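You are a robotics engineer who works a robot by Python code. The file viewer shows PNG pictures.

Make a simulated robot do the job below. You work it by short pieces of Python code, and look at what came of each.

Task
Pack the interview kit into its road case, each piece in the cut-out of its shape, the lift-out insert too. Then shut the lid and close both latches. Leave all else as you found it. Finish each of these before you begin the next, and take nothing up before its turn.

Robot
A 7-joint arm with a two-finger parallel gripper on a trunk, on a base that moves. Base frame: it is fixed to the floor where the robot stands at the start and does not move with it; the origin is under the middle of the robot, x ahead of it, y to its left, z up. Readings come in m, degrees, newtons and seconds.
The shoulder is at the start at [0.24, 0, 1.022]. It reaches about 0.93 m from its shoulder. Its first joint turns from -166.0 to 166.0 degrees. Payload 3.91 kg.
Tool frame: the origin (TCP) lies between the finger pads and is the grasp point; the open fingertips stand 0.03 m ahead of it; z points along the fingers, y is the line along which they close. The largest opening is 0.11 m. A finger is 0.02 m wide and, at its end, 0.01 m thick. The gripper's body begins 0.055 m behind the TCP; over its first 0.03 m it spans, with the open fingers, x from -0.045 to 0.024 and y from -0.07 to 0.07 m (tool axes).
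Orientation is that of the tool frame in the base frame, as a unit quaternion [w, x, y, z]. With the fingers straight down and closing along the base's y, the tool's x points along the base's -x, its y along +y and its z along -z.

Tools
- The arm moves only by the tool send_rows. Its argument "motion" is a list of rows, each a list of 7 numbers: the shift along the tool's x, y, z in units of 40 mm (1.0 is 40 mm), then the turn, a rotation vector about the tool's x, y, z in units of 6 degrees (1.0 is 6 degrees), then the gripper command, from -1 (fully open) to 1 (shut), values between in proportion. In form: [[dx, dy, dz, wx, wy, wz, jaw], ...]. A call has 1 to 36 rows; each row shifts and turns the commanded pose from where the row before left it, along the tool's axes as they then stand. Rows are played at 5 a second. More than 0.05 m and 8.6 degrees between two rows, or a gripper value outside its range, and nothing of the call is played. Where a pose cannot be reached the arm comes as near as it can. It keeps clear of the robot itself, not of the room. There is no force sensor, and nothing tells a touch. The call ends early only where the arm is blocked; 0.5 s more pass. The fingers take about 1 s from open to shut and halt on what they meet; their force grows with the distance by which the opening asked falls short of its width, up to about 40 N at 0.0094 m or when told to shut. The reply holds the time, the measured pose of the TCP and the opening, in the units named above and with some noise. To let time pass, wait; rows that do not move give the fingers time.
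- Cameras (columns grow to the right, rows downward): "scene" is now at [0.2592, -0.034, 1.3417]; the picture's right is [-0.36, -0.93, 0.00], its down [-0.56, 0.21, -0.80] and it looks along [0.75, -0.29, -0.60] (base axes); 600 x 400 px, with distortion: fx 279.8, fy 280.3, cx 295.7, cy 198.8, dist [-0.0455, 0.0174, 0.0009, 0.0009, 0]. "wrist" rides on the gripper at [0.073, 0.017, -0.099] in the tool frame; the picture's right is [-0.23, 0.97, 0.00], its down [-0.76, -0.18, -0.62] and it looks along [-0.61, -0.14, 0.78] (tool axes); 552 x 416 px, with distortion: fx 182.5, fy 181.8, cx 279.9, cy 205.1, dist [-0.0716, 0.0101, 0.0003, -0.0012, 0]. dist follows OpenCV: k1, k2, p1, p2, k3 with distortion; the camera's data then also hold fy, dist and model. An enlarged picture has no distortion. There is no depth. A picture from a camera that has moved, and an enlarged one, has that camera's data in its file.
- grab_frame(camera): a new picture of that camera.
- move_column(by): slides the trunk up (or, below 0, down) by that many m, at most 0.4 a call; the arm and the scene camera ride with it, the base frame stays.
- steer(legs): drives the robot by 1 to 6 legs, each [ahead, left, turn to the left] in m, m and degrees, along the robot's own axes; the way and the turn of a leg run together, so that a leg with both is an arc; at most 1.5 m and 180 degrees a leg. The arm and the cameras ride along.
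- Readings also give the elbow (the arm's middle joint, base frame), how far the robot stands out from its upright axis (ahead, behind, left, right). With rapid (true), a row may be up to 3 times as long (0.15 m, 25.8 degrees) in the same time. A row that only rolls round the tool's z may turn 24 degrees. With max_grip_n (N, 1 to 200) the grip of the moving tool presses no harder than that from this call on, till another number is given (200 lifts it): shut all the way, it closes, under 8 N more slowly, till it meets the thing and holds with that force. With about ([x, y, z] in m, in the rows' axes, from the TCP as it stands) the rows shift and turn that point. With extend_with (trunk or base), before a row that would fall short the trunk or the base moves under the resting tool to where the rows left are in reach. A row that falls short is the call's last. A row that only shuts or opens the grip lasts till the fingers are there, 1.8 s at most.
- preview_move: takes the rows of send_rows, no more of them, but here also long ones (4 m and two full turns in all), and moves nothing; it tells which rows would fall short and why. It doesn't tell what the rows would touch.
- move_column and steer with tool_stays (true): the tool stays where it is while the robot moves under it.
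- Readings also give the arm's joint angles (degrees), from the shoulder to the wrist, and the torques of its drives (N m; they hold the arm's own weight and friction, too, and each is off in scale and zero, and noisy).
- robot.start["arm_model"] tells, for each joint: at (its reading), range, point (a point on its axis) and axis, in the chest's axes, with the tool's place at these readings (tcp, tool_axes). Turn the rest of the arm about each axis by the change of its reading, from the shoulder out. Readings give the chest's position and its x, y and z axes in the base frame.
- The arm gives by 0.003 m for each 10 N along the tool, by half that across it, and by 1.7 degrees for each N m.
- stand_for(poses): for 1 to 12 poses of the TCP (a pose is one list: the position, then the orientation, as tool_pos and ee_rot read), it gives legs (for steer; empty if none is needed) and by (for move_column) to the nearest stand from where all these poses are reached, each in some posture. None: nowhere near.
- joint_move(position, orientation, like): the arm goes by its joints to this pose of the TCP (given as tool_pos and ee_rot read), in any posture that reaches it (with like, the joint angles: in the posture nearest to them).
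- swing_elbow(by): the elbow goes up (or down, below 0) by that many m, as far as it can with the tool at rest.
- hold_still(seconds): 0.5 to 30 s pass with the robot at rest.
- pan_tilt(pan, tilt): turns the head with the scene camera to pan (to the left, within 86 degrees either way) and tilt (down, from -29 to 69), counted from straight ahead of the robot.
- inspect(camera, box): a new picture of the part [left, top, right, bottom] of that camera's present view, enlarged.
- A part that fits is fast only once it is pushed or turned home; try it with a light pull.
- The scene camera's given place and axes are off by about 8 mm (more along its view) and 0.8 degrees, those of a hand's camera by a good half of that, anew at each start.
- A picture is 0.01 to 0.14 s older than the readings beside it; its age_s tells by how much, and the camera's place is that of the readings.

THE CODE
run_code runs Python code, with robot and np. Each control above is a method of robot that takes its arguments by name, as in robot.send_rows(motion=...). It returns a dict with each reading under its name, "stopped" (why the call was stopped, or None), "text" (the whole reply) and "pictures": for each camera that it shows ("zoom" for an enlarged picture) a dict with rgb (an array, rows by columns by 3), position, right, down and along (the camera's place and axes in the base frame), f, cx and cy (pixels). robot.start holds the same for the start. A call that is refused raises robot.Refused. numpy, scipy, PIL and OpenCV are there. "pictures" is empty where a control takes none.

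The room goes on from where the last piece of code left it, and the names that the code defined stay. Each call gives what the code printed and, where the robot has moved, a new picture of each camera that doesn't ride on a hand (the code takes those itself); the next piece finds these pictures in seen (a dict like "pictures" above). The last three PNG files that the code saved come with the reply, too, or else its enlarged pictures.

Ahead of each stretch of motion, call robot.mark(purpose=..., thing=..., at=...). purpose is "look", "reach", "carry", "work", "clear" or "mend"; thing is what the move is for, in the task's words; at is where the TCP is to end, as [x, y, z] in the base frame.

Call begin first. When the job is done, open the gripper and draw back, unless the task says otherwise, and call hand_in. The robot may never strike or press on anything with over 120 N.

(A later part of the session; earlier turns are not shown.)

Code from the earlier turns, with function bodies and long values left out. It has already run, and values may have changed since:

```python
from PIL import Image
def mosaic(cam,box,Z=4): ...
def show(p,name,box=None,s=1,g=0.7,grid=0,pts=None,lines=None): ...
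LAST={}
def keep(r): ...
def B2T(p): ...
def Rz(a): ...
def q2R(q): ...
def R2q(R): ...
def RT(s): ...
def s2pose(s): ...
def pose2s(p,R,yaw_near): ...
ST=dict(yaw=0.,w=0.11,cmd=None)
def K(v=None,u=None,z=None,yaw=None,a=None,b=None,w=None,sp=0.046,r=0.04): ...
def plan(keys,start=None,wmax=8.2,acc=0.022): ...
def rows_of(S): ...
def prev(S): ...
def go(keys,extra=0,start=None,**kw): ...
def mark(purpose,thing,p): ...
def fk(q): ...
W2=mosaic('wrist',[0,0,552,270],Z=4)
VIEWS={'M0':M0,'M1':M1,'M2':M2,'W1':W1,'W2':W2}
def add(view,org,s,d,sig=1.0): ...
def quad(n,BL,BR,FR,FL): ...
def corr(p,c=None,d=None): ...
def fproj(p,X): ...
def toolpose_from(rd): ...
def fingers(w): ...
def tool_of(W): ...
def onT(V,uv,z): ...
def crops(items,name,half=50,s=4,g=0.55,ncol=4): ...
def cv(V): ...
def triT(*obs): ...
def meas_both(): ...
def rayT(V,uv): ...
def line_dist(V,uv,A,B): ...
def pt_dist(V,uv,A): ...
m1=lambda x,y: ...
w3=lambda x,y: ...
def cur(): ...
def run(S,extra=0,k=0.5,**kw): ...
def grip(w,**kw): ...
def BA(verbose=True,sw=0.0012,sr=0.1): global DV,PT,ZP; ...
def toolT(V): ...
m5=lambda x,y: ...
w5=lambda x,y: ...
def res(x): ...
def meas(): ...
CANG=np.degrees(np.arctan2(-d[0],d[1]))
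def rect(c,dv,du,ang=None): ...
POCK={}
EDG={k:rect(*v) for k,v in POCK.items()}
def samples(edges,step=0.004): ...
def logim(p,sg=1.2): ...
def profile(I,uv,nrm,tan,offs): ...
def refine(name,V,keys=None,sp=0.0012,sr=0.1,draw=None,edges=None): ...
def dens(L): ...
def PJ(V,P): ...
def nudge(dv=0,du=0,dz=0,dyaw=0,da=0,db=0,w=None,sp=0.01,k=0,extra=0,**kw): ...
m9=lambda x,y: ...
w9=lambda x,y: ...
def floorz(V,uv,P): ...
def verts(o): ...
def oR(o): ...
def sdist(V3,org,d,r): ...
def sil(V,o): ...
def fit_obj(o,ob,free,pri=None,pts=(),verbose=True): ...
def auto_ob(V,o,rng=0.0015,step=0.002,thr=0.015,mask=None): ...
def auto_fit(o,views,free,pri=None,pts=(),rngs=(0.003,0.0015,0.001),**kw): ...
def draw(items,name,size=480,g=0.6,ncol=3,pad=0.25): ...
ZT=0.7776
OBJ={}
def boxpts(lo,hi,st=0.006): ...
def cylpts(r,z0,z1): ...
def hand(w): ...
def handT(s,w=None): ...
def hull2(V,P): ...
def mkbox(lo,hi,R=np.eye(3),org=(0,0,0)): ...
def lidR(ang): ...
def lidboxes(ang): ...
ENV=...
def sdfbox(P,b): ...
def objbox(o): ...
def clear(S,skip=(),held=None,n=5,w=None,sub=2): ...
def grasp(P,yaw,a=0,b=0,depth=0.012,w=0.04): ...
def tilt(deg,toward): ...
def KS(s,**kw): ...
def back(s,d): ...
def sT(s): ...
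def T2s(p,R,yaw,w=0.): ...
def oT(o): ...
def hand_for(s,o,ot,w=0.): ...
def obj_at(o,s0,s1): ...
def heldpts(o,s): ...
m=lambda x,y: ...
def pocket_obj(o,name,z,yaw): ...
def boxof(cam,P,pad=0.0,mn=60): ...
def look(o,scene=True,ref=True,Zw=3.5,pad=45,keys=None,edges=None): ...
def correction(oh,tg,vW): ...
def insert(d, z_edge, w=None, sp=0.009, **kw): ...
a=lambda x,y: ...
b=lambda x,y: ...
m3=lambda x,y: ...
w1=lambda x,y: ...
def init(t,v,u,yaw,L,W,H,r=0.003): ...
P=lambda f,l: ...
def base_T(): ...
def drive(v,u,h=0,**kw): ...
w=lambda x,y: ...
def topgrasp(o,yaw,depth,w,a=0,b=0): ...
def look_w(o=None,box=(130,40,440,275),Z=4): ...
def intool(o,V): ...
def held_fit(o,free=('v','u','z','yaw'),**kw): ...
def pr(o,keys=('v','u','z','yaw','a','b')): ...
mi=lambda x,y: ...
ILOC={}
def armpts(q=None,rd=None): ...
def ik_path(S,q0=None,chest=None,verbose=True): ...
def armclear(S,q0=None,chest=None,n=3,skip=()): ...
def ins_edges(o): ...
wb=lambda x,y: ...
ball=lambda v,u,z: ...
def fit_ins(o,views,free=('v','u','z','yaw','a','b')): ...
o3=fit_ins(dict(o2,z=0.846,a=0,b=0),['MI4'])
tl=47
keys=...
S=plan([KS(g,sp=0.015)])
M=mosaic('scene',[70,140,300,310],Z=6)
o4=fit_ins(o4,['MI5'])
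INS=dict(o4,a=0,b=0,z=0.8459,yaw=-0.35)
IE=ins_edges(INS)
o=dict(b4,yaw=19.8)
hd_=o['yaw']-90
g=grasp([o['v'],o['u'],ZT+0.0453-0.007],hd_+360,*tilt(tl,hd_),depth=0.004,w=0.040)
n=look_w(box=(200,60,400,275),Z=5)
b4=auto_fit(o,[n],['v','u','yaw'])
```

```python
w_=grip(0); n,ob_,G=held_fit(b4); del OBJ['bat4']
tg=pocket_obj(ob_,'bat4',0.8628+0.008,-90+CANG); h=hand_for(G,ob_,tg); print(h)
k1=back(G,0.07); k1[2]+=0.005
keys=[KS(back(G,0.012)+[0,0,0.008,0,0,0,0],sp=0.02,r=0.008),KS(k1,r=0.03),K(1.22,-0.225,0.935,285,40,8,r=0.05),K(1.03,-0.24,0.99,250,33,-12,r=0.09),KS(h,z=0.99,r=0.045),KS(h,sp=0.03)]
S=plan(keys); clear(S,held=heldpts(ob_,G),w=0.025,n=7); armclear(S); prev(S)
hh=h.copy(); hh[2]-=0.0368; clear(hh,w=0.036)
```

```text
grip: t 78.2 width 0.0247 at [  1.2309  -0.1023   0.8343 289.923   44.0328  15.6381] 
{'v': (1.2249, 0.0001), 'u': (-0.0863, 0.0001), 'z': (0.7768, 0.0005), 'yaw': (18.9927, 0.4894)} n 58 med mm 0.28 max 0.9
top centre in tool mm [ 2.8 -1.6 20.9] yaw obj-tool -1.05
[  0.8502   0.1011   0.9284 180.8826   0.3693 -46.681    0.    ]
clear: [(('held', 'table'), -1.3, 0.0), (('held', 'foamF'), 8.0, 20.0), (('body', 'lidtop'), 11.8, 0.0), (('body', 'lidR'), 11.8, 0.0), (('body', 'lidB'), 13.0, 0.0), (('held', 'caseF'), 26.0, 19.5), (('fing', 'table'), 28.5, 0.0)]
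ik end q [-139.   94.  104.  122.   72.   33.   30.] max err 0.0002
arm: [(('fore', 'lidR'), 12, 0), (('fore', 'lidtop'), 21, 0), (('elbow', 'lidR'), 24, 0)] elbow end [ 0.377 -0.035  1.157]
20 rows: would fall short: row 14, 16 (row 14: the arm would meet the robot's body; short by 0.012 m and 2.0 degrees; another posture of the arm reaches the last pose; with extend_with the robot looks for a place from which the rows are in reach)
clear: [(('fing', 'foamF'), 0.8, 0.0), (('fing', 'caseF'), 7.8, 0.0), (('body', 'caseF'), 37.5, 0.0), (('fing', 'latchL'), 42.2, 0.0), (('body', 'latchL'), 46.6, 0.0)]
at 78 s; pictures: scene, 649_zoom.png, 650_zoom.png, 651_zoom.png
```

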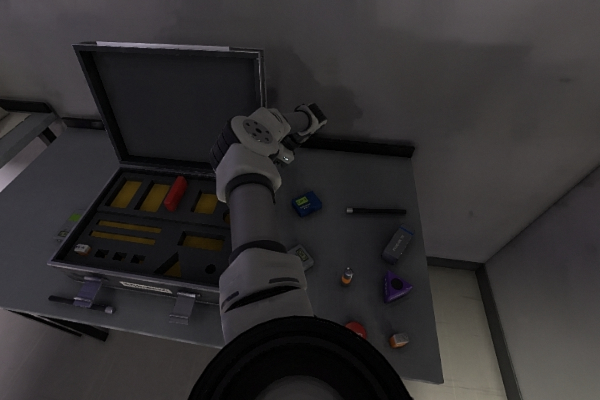

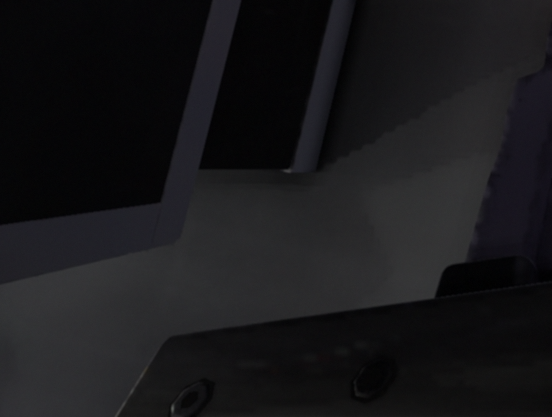

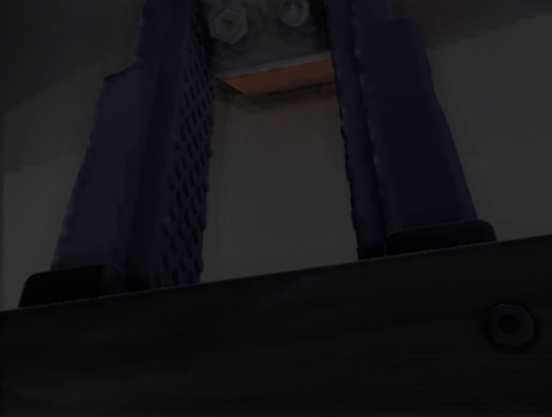

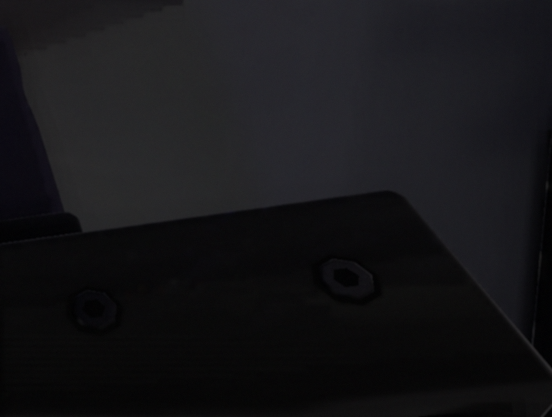

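```python
def centre_in_hand(o,s,axis_off=0):
    # flat pads centre the piece between them and square it to the closing line
    p,R=sT(s); c=np.array([o['v'],o['u'],o['z']+o['H']*0.8]); y=R[:,1]; dy=(c-p)@y; hy=np.degrees(np.arctan2(y[1],y[0]))
    return {**o,'v':o['v']-dy*y[0],'u':o['u']-dy*y[1],'yaw':o['yaw']-((o['yaw']-hy+45)%90-45)}
ob_=centre_in_hand(b4,G); pr(ob_)
tg=pocket_obj(ob_,'bat3',0.8628+0.008,-90+CANG); h=hand_for(G,ob_,tg); print(h)
keys=[KS(back(G,0.012)+[0,0,0.008,0,0,0,0],sp=0.02,r=0.008),KS(k1,r=0.03),K(1.22,-0.225,0.935,285,40,8,r=0.05),K(1.05,-0.23,0.99,255,30,-5,r=0.06),K(0.98,0.11,0.995,205,8,-32,r=0.08),KS(h,z=0.985,r=0.04),KS(h,sp=0.03)]
S=plan(keys); clear(S,held=heldpts(ob_,G),w=0.025,n=7); armclear(S); prev(S); Image.new('RGB',(8,8)).save('z.png')
```

```text
{'v': 1.2266, 'u': -0.0861, 'z': 0.7776, 'yaw': 19.9077, 'a': 0.0, 'b': 0.0}
[  0.8507   0.1489   0.9276 179.9676  -0.3762 -46.681    0.    ]
clear: [(('held', 'table'), -0.5, 0.0), (('held', 'foamF'), 8.0, 21.0), (('body', 'lidtop'), 11.8, 0.0), (('body', 'lidR'), 11.8, 0.0), (('body', 'lidB'), 13.0, 0.0), (('held', 'ihandle'), 24.3, 14.5), (('held', 'caseF'), 26.1, 20.5)]
ik end q [-137.   83.   96.  113.   74.   46.   35.] max err 0.0003
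arm: [(('fore', 'lidR'), 12, 0), (('fore', 'lidtop'), 21, 0), (('elbow', 'lidR'), 24, 0)] elbow end [ 0.388 -0.029  1.09 ]
21 rows: would fall short: row 16, 17, 18, 19 (row 16: the arm would meet the robot's body; short by 0.01 m and 2.0 degrees; another posture of the arm reaches the last pose; with extend_with the robot looks for a place from which the rows are in reach)
at 78 s; pictures: scene, z.png
```

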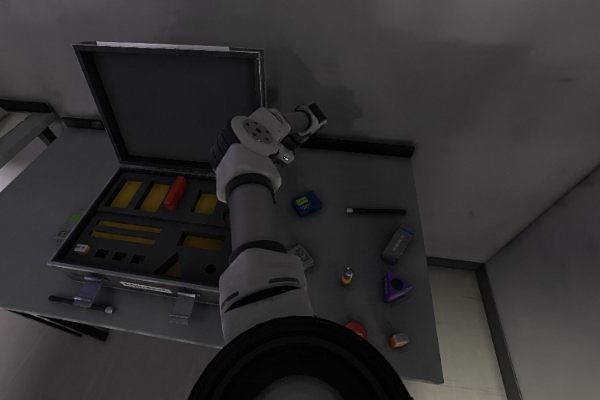

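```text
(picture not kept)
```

```python
def ok(S):
    rows=rows_of(S)
    if len(rows)>36: rows=rows_of(S[np.unique(np.linspace(0,len(S)-1,37).round().astype(int))])
    t=robot.preview_move(motion=rows)['text']; return 'OK' if 'every row' in t else t[:110]
head=[KS(back(G,0.012)+[0,0,0.008,0,0,0,0],sp=0.02,r=0.008),KS(k1,r=0.03),K(1.22,-0.225,0.935,285,40,8,r=0.05),K(1.05,-0.23,0.985,255,30,-5,r=0.06)]
for pk in('bat3','bat2'):
  tg=pocket_obj(ob_,pk,0.8628+0.008,-90+CANG); h=hand_for(G,ob_,tg); hb=h.copy(); hb[2]-=0.0368
  for name,mid in{'low':[K(0.945,0.0,0.965,215,12,-22,r=0.06),KS(h,v=0.875,z=0.95,r=0.02)],'left':[K(0.97,0.0,0.985,215,12,-22,r=0.06),K(0.93,0.2,0.96,185,0,-45,r=0.04)],'low2':[K(0.94,-0.05,0.965,225,15,-15,r=0.06),K(0.91,h[1],0.945,182,0,-42,r=0.03)]}.items():
    S=plan(head+mid+[KS(h,sp=0.02,r=0),KS(hb,sp=0.01)]); print(pk,name,len(S),ok(S))
Image.new('RGB',(8,8)).save('z.png')
```

```text
bat3 low 25 would fall short: row 15, 16, 17, 18, 19, 20 (row 15: the arm would meet the robot's body; short by 0.024 m an
bat3 left 27 would fall short: row 16, 17, 18, 19, 20, 21, 22, 23, 24 (row 16: the arm would meet the robot's body; short b
bat3 low2 26 would fall short: row 15, 16, 17, 18, 19, 20, 21 (row 15: the arm would meet the robot's body; short by 0.02 m
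bat2 low 25 would fall short: row 15, 16, 17, 18, 19, 20 (row 15: the arm would meet the robot's body; short by 0.033 m an
bat2 left 27 would fall short: row 16, 17, 18, 19, 20, 21, 22 (row 16: the arm would meet the robot's body; short by 0.033 
bat2 low2 26 would fall short: row 15, 16, 17, 18, 19, 20, 21, 22 (row 15: the arm would meet the robot's body; short by 0.
at 78 s; pictures: scene, z.png
```

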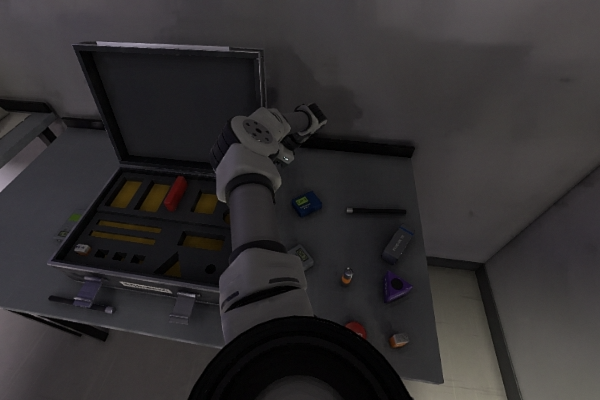

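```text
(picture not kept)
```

```python
for pk in('bat4','bat3','bat2'):
  tg=pocket_obj(ob_,pk,0.8628+0.008,-90+CANG); h=hand_for(G,ob_,tg); hb=h.copy(); hb[2]-=0.0368
  for sp in(0.03,0.02):
    for name,mid in{'a':[K(0.98,h[1]-0.04,0.99,205,8,-25,r=0.06),KS(h,z=0.98,r=0.04,sp=sp)],'b':[K(0.96,h[1]-0.04,0.98,190,3,-15,r=0.06),KS(h,z=0.955,r=0.02,sp=sp)]}.items():
      S=plan(head+mid+[KS(h,sp=0.02,r=0),KS(hb,sp=0.01)]); print(pk,sp,name,len(S),ok(S))
Image.new('RGB',(8,8)).save('z.png')
```

```text
bat4 0.03 a 28 OK
bat4 0.03 b 28 would fall short: row 18 (row 18: the arm would meet the robot's body; short by 0.017 m and 4.0 degrees; anoth
bat4 0.02 a 30 would fall short: row 17 (row 17: the arm would meet the robot's body; short by 0.019 m and 5.0 degrees; anoth
bat4 0.02 b 31 would fall short: row 19 (row 19: the arm would meet the robot's body; short by 0.018 m and 4.0 degrees; anoth
bat3 0.03 a 29 would fall short: row 18 (row 18: the arm would meet the robot's body; short by 0.025 m and 6.0 degrees; anoth
bat3 0.03 b 28 would fall short: row 18 (row 18: the arm would meet the robot's body; short by 0.012 m and 3.0 degrees; anoth
bat3 0.02 a 31 would fall short: row 18 (row 18: the arm would meet the robot's body; short by 0.018 m and 4.0 degrees; anoth
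bat3 0.02 b 31 would fall short: row 19 (row 19: the arm would meet the robot's body; short by 0.013 m and 3.0 degrees; anoth
bat2 0.03 a 29 would fall short: row 18 (row 18: the arm would meet the robot's body; short by 0.009 m and 2.0 degrees; anoth
bat2 0.03 b 29 would fall short: row 19 (row 19: the arm would meet the robot's body; short by 0.009 m and 2.0 degrees; anoth
bat2 0.02 a 32 would fall short: row 19 (row 19: the arm would meet the robot's body; short by 0.01 m and 2.0 degrees; anothe
bat2 0.02 b 31 OK
at 78 s; pictures: scene, z.png
```

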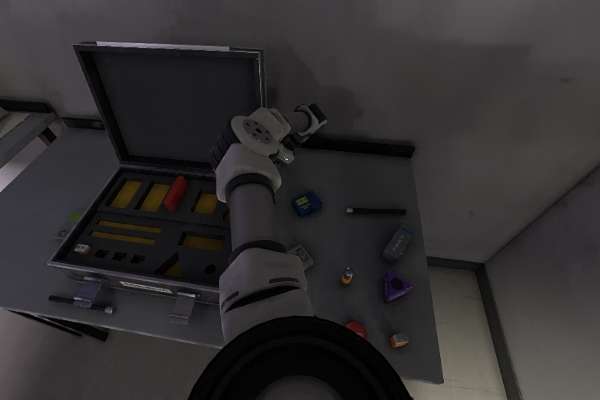

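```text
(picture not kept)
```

```python
keys=[KS(back(G,0.012)+[0,0,0.008,0,0,0,0],sp=0.02,r=0.008),KS(k1,r=0.03),K(1.22,-0.225,0.935,280,38,8,r=0.05),K(1.09,-0.225,0.995,215,12,-3,r=0.03),K(1.06,-0.20,1.0,190,4,-8)]
S=plan(keys); clear(S,held=heldpts(ob_,G),w=0.025,n=5); armclear(S); print(ok(S))
tg=pocket_obj(ob_,'bat2',0.8628+0.008,-90+CANG); h=hand_for(G,ob_,tg)
mark('carry','9 V battery',h-[0,0,0.0368,0,0,0,0]); run(S)
drive(0.3025,-0.2314,25)
keep(robot.pan_tilt(pan=-17,tilt=48))
for pk in('bat4','bat3','bat2'):
    tg=pocket_obj(ob_,pk,0.8628+0.008,-90+CANG); h=hand_for(G,ob_,tg); hb=h.copy(); hb[2]-=0.0368
    S=plan([KS(h,z=0.965,r=0.03),KS(h,sp=0.02,r=0),KS(hb,sp=0.01)]); print(pk,ok(S)); armclear(S)
```

```text
clear: [(('held', 'table'), -0.5, 0.0), (('body', 'lidtop'), 11.8, 0.0), (('body', 'lidR'), 11.8, 0.0), (('body', 'lidB'), 13.0, 0.0), (('fing', 'table'), 28.5, 0.0)]
ik end q [-73. 108.  90. 121.  84.  79. -58.] max err 0.0002
arm: [(('fore', 'lidR'), 12, 0), (('fore', 'lidtop'), 21, 0), (('elbow', 'lidR'), 24, 0)] elbow end [0.761 0.022 1.248]
OK
t 82.1 rows 17 at [  1.0606  -0.2005   1.0003 189.9122   3.9926  -7.9115] err mm [ 0.6 -0.5  0.3] deg [-0.09 -0.01  0.09] width 0.0246 
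  q [-73.1, 105.4, 88.6, 121.0, 84.7, 81.0, -58.2] elbow [0.765 0.024 1.234] tau [0.02, 14.54, -8.13, -0.79, 0.05, 0.1, -0.02]
drive [-0.071  0.085 24.4  ] None t 83.9 base (array([ 0.3002, -0.2356]), np.float64(25.200000000000003)) tool [  0.87     0.1383   0.9987 214.7679   7.0495  -5.3187] q [-73.0, 105.4, 88.6, 120.9, 84.7, 81.1, -58.2] [-0.654, 0.028]
bat4 OK
ik end q [-99.  79. 107. 139. 128.  44. -25.] max err 0.0002
arm: [(('fore', 'latchL'), 137, 14), (('fore', 'caseF'), 141, 14), (('fore', 'latchR'), 164, 14)] elbow end [0.348 0.178 1.057]
bat3 OK
ik end q [-101.   78.  104.  133.  118.   42.  -13.] max err 0.0002
arm: [(('fore', 'latchL'), 128, 14), (('fore', 'caseF'), 141, 14), (('fore', 'foamF'), 164, 14)] elbow end [0.341 0.174 1.055]
bat2 OK
ik end q [-101.   77.  101.  126.  109.   42.   -2.] max err 0.0002
arm: [(('fore', 'latchL'), 127, 14), (('fore', 'caseF'), 141, 14), (('fore', 'caseL'), 157, 14)] elbow end [0.341 0.172 1.048]
at 85 s; pictures: scene
```

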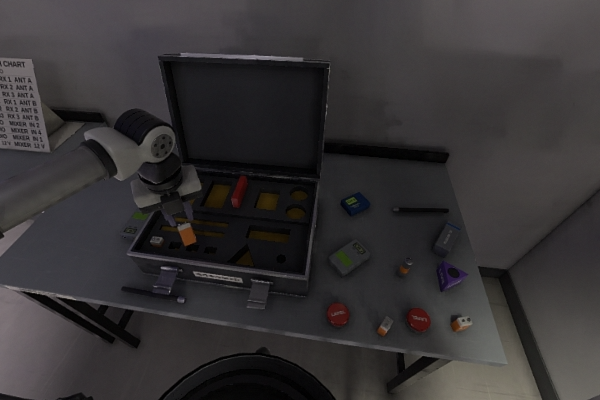

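```python
MA=mosaic('scene',[100,140,520,360],Z=6); refine('MA',MA)
tg=pocket_obj(ob_,'bat3',0.8628+0.008,-90+CANG); h=hand_for(G,ob_,tg)
S=plan([KS(h,z=0.96,r=0.025),KS(h,sp=0.02)]); clear(S,held=heldpts(ob_,G),w=0.025,n=3)
mark('carry','9 V battery',h-[0,0,0.0368,0,0,0,0]); run(S)
def hover_check(ob_,G,name='a.png',pad=0.5,**kw):
    oh=obj_at(ob_,G,ST['m']); vs=look(oh,**kw); s0=np.r_[toolT(vs[0]),0]; oh=obj_at(ob_,G,s0); pr(oh); draw([(v,oh) for v in vs],name,size=700,pad=pad); return oh,vs,s0
oh,vs,s0=hover_check(ob_,G); print(POCK['bat3'][0])
```

```text
MA edges 946 of 1094 med px 0.24 d [-0.0005 -0.      0.0002  0.0069  0.0311 -0.0047]
clear: [(('held', 'foamF'), 8.0, 10.0), (('held', 'caseF'), 26.1, 9.5), (('fing', 'caseF'), 34.6, 10.0)]
t 87.5 rows 10 at [  0.8483   0.1506   0.9282 180.0941  -0.3699 -46.7872] err mm [-2.4  1.6  0.6] deg [ 0.13  0.01 -0.11] width 0.0246 
  q [-100.8, 81.1, 99.3, 134.6, 112.6, 43.7, -13.8] elbow [0.336 0.178 1.078] tau [0.9, 12.72, -8.57, 3.66, -0.09, -0.64, -0.06]
W39 edges 849 of 908 med px 0.33 d [-0.0004 -0.0002  0.0009  0.1232 -0.169   0.114 ]
M39 edges 434 of 511 med px 0.25 d [ 0.      0.      0.0003  0.029  -0.014  -0.0458]
{'v': 0.8654, 'u': 0.1508, 'z': 0.8709, 'yaw': -90.1314, 'a': 0.0173, 'b': -0.2189}
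[0.8674 0.1488 0.8628]
at 88 s; pictures: scene, a.png
```

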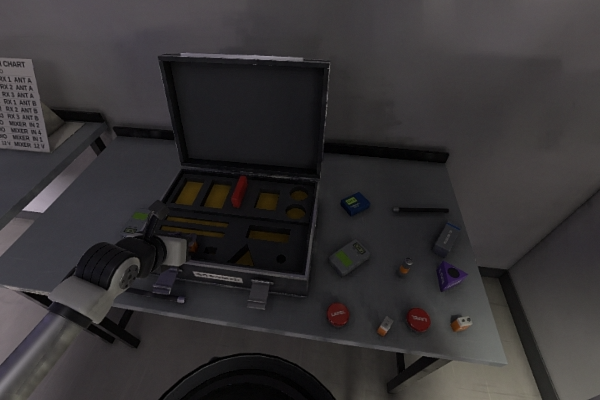

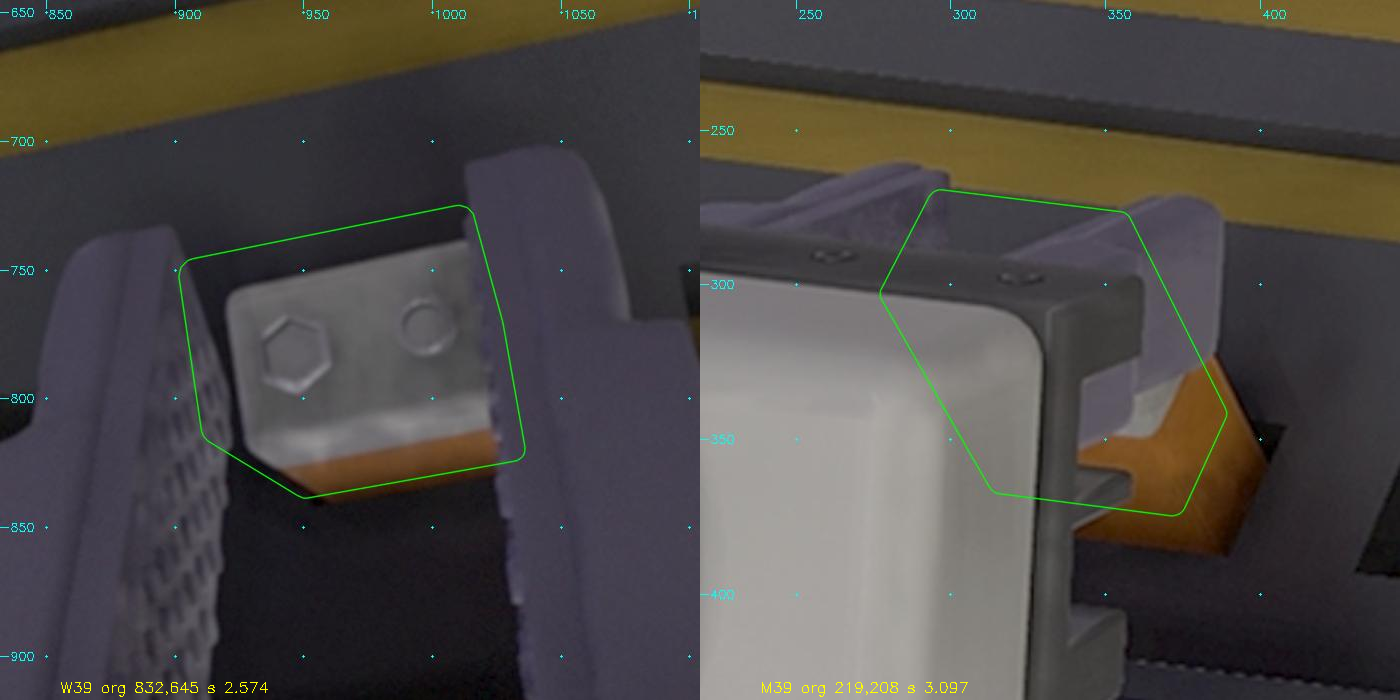

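```python
n=look_w(box=(200,120,380,275),Z=6); show(VIEWS[n],'a.png',None,1.1,g=0.55,grid=100)
M=mosaic('scene',[160,225,225,275],Z=6); VIEWS['Mz']=M; show(M,'b.png',None,3,g=0.55,grid=50,lines=[PJ('Mz',EDG['bat3'])])
p=PJ('MA',[0.875,0.14,0.97]); show(MA,'c.png',[p[0]-150,p[1]-150,p[0]+150,p[1]+150],3.3,g=0.6,grid=50,lines=[sil('MA',obj_at(ob_,G,np.array([0.87,0.1383,0.9987,214.7679,7.0495,-5.3187,0])))])
```

```text
at 88 s; pictures: a.png, b.png, c.png
```

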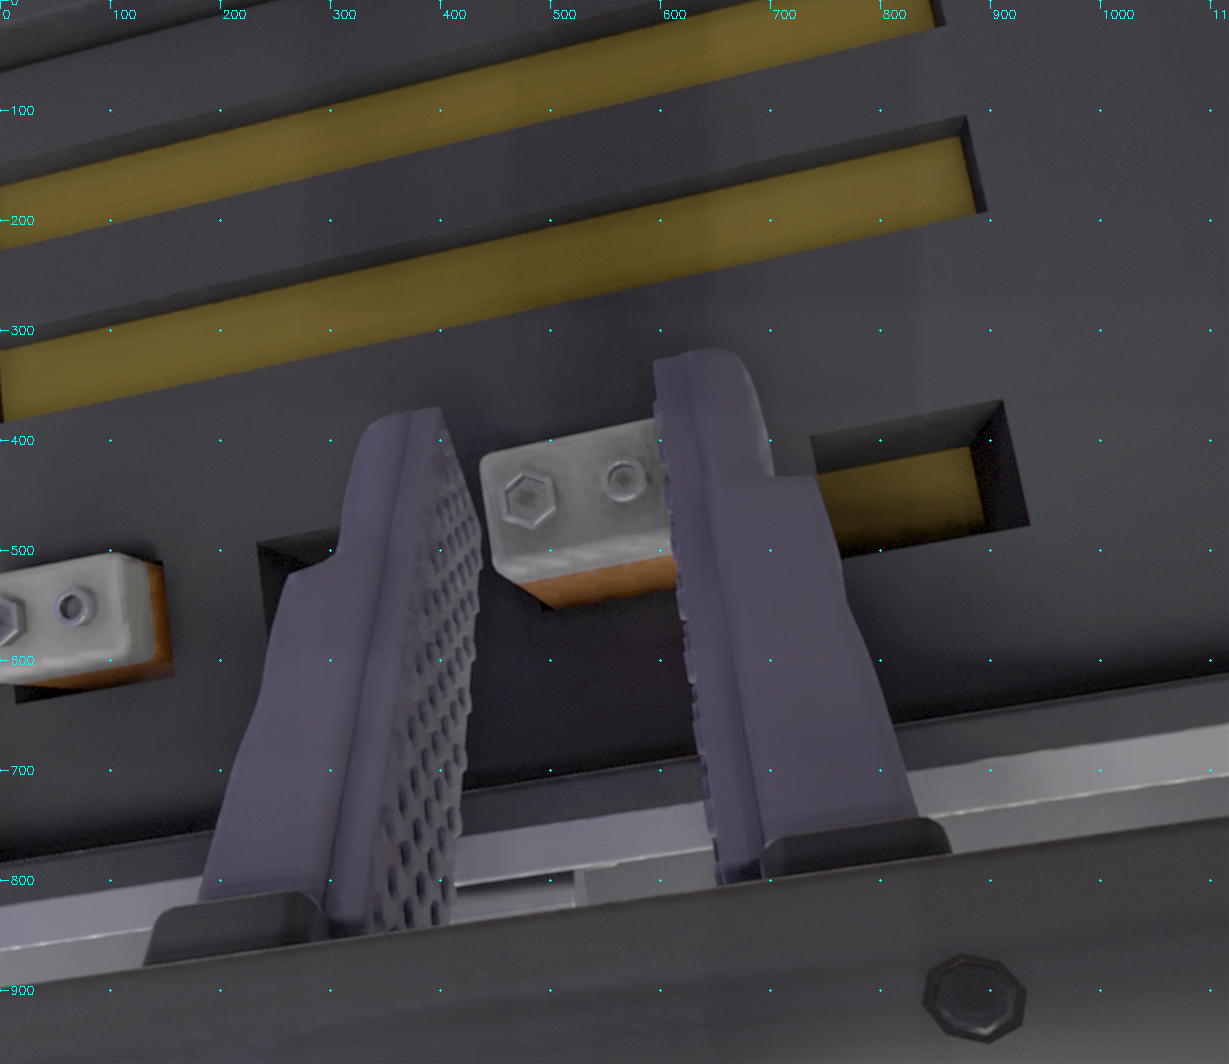

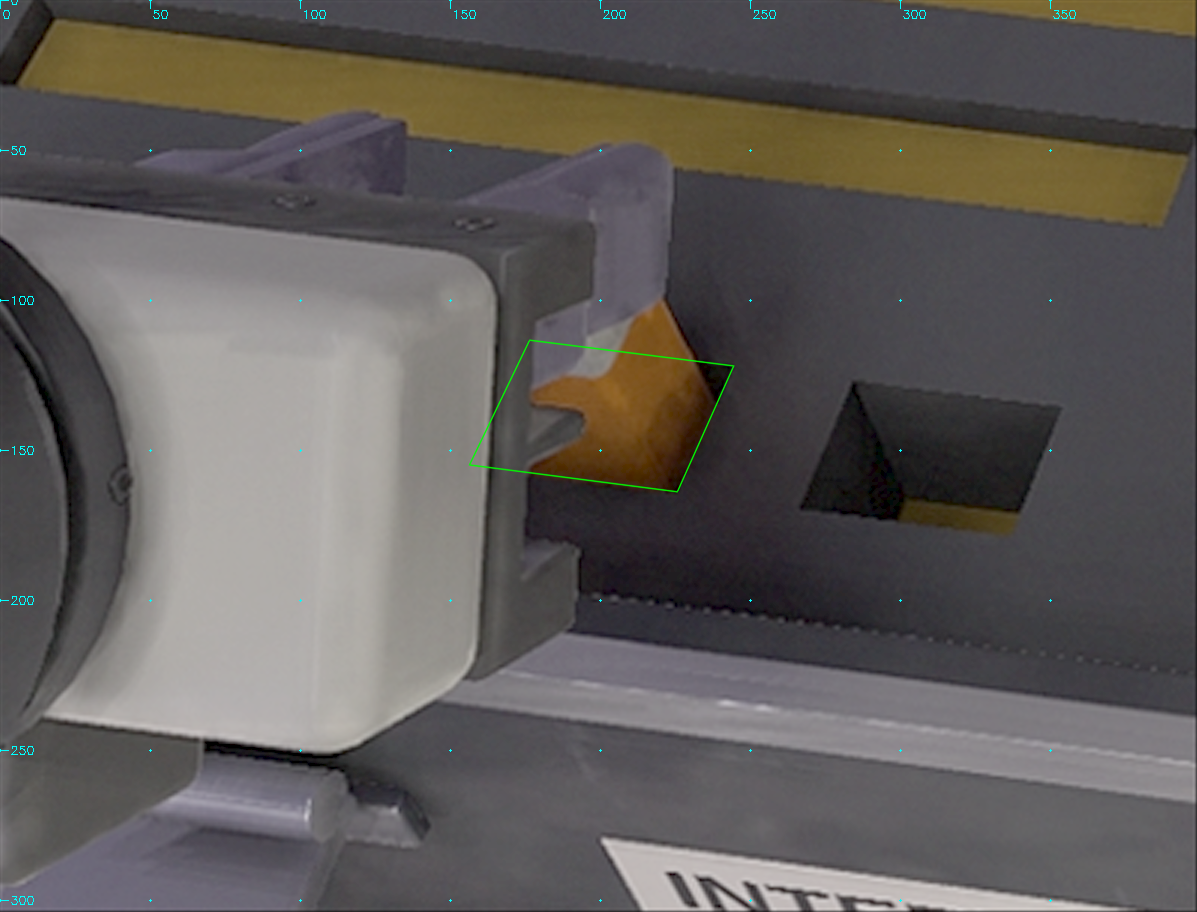

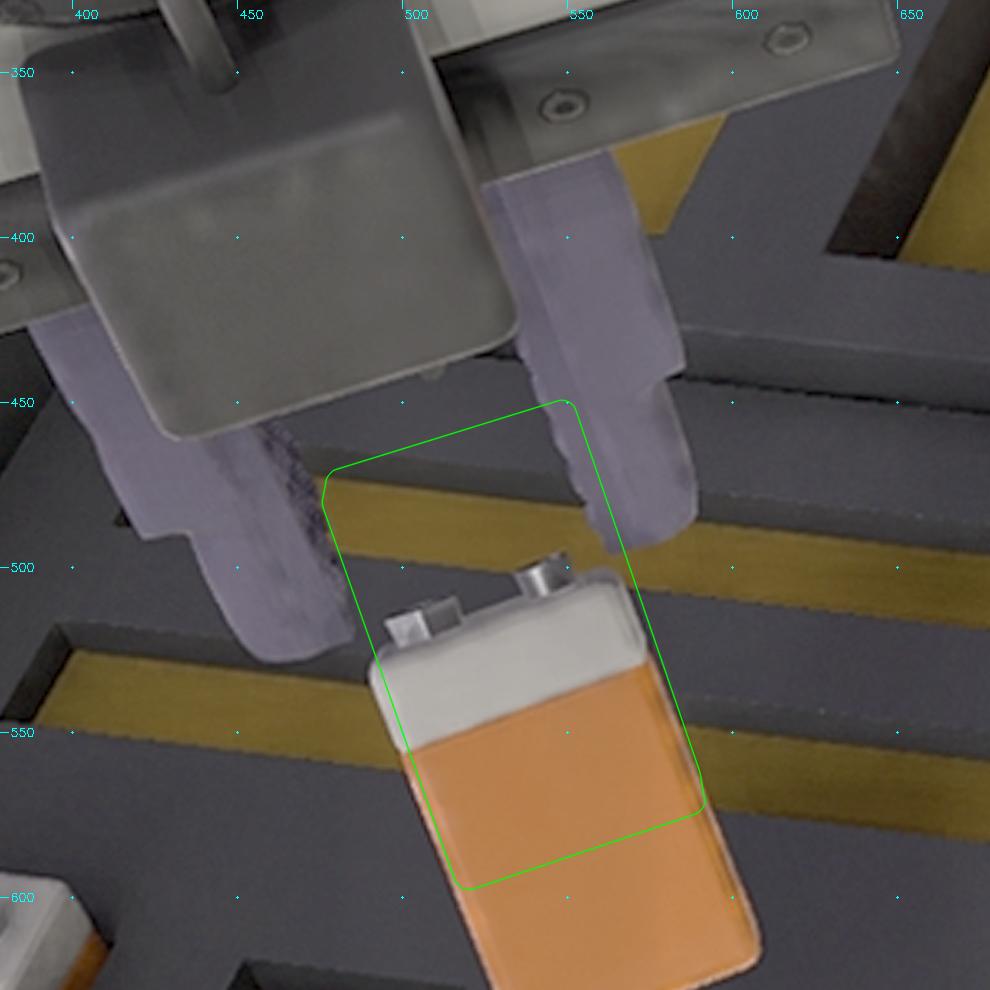

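```python
refine(n,VIEWS[n]); refine('Mz',M)
wz=lambda x,y:(n,np.array([x,y])/1.1); mz=lambda x,y:('Mz',np.array([x,y])/3)
o5=fit_obj(dict(oh,z=0.853),[wz(520,448),wz(630,424),wz(484,500),wz(492,555),wz(525,592),mz(675,325),mz(705,385)],['v','u','z','yaw','b'],pri={'yaw':(-90.1,0.7),'b':(0,1.5)},pts=[(*wz(527,499),(-0.0063,0,0.0485)),(*wz(624,480),(0.0063,0,0.0485))])
draw([(n,o5),('Mz',o5)],'a.png',size=600,pad=0.5); print(POCK['bat3'][0])
for V,G_ in(('W38',G),): draw([(V,ob_)],'b.png',size=600,pad=0.7)
```

```text
W40 edges 233 of 269 med px 0.71 d [-0.0004 -0.0008  0.0011 -0.0205 -0.1751  0.1181]
Mz edges 124 of 167 med px 0.25 d [-0.     -0.0001  0.0003 -0.0034  0.0028  0.0055]
{'v': (0.8674, 0.0006), 'u': (0.1508, 0.0004), 'z': (0.8513, 0.0024), 'yaw': (-89.821, 0.6223), 'b': (-0.0584, 0.7083)} n 13 med mm 0.08 max 0.3
[0.8674 0.1488 0.8628]
at 88 s; pictures: a.png, b.png
```

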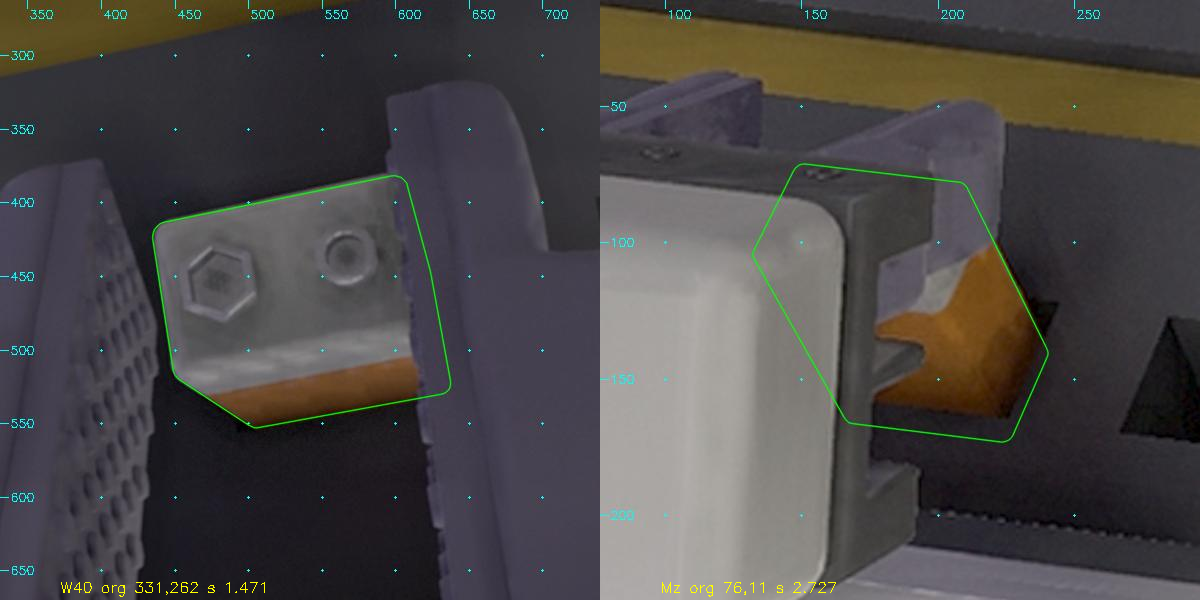

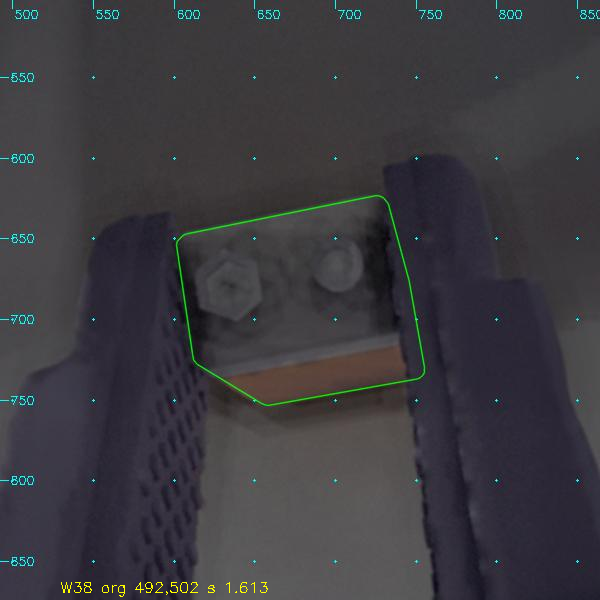

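```python
nudge(0,-0.0017,-0.017,sp=0.008)
n=look_w(box=(200,120,380,275),Z=6); show(VIEWS[n],'a.png',None,0.6,g=0.55,grid=100)
OBJ['bat4']=pocket_obj(ob_,'bat3',0.834,90)
p=onT('MA',PJ('MA',[0.77,0.235,0.784]),0.784)
OBJ['ant1']=dict(OBJ['ant2'],v=0.7695,u=0.235,yaw=88.2)
OBJ['ant1']=auto_fit(OBJ['ant1'],['MA','M0','MC','W2'],['v','u','yaw','L','W'],rngs=(0.004,0.002,0.001))
for k,fr,vs_ in(('bat2','v u yaw',['MA','M3','M0']),('bp1','v u yaw L W H',['M1','M0','MA'])):
    if k=='bat2': OBJ[k].update(yaw=-20)
    print(k,end=' '); OBJ[k]=auto_fit(OBJ[k],vs_,fr.split(),rngs=(0.003,0.002,0.0012))
draw([(V,OBJ[k]) for k,V in(('ant1','MA'),('ant1','M0'),('ant2','MA'),('bat2','MA'),('bat3','MA'),('xlr','MA'),('tin1','MA'),('tin2','MA'),('flag','MA'),('plug','MA'),('bp2','MA'),('rx','MA'))],'b.png',size=380,ncol=4,pad=0.15)
```

```text
t 88.5 rows 3 at [  0.8495   0.1494   0.9125 180.0815  -0.3245 -46.6994] err mm [-0.   1.4  1.6] deg [0.05 0.05 0.03] width 0.0246 
  q [-100.8, 79.5, 101.5, 134.2, 115.5, 43.3, -14.1] elbow [0.34  0.174 1.065] tau [1.67, 13.08, -7.96, 4.01, -0.15, -0.91, -0.02]
{'v': (0.7706, 0.0), 'u': (0.235, 0.0001), 'yaw': (88.6855, 0.0206), 'L': (0.169, 0.0001), 'W': (0.0131, 0.0)} n 606 med mm 0.22 max 1.4
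bat2 {'v': (0.7703, 0.0), 'u': (-0.314, 0.0), 'yaw': (-30.5087, 0.2202)} n 200 med mm 0.25 max 1.3
bp1 {'v': (0.9631, 0.0001), 'u': (0.3782, 0.0), 'yaw': (-1.6892, 0.054), 'L': (0.0967, 0.0001), 'W': (0.0585, 0.0001), 'H': (0.0263, 0.0001)} n 439 med mm 0.28 max 1.3
at 89 s; pictures: scene, a.png, b.png
```

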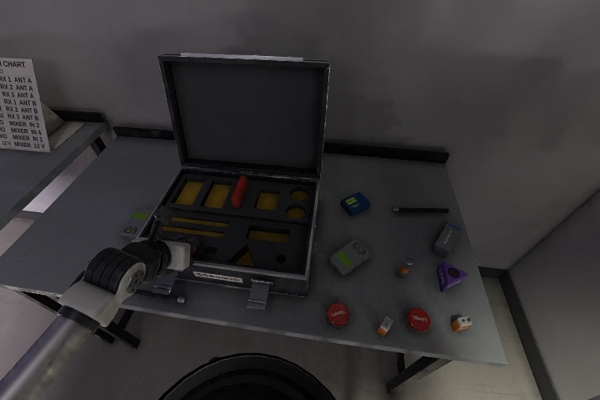

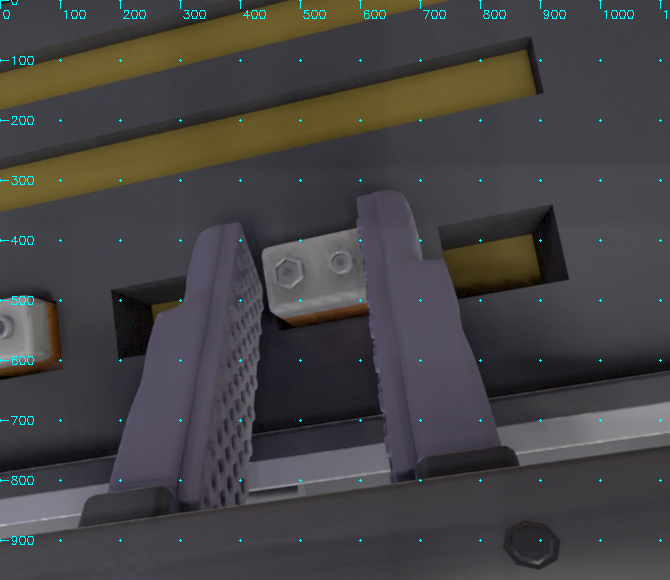

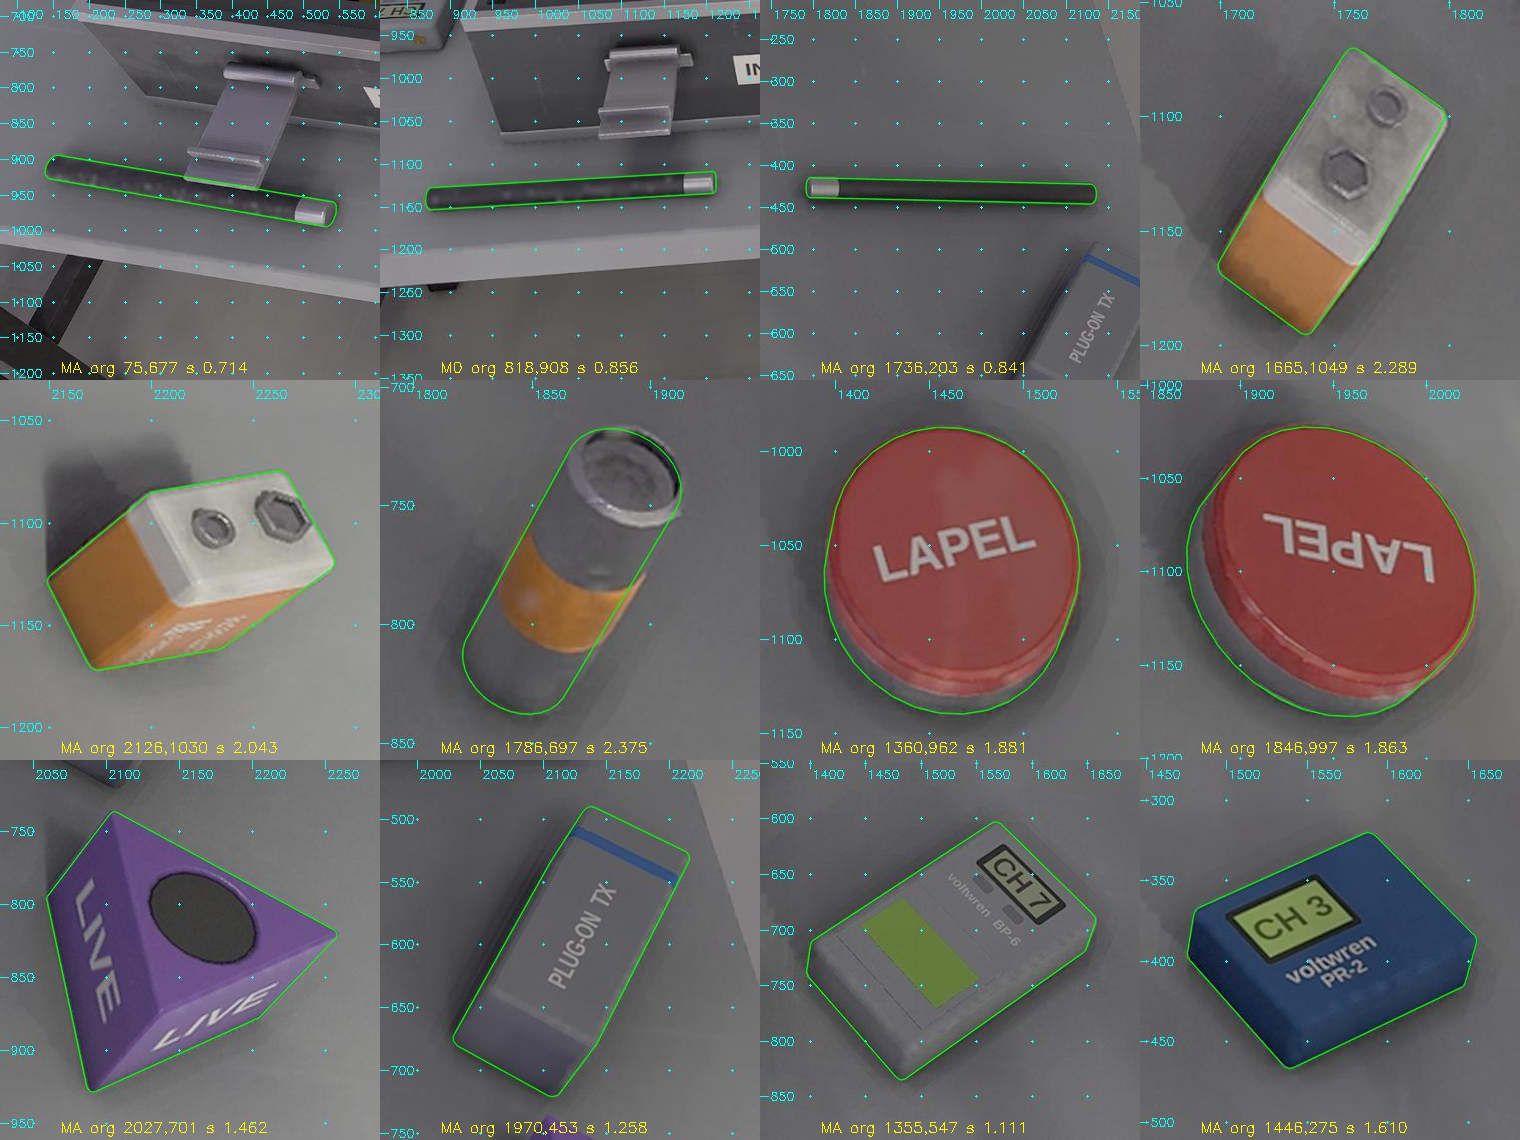

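```python
refine('W2',W2,edges=[EDG[k] for k in('ant1','ant2','bat2','bat3','bat4','plug','tri','rim','step')])
def crop(V,P,name,half,s,g=0.6,grid=20):
    p=PJ(V,P).astype(int); box=[p[0]-half,p[1]-half,p[0]+half,p[1]+half]; show(VIEWS[V],'tmp_.jpg',box,s,g=g,grid=grid); im=np.array(Image.open('tmp_.jpg')); print(V,'org',box[:2],'s',s); return im
def sheet(ims,name,ncol=2):
    ims=[np.pad(i,((0,max(x.shape[0] for x in ims)-i.shape[0]),(0,max(x.shape[1] for x in ims)-i.shape[1]),(0,0))) for i in ims]
    while len(ims)%ncol: ims.append(np.zeros_like(ims[0]))
    Image.fromarray(np.vstack([np.hstack(ims[i:i+ncol]) for i in range(0,len(ims),ncol)])).save(name)
PL=[0.795,0.195,0.85]; PR=[0.795,-0.04,0.85]
sheet([crop('MA',PL,'',120,3),crop('M0',PL,'',90,4),crop('MC',PL,'',120,3),crop('W2',PL,'',180,2)],'b.png')
sheet([crop('MA',PR,'',120,3),crop('M3',PR,'',120,3),crop('MC',PR,'',120,3),crop('W1',PR,'',90,4)],'c.png')
```

```text
W2 edges 668 of 822 med px 0.26 d [ 0.0005  0.0005 -0.001   0.0407  0.0259  0.0507]
MA org [np.int64(282), np.int64(703)] s 3
M0 org [np.int64(1014), np.int64(908)] s 4
MC org [np.int64(49), np.int64(592)] s 3
W2 org [np.int64(1697), np.int64(327)] s 2
MA org [np.int64(886), np.int64(786)] s 3
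M3 org [np.int64(944), np.int64(1271)] s 3
MC org [np.int64(678), np.int64(688)] s 3
W1 org [np.int64(1071), np.int64(262)] s 4
at 89 s; pictures: b.png, c.png
```

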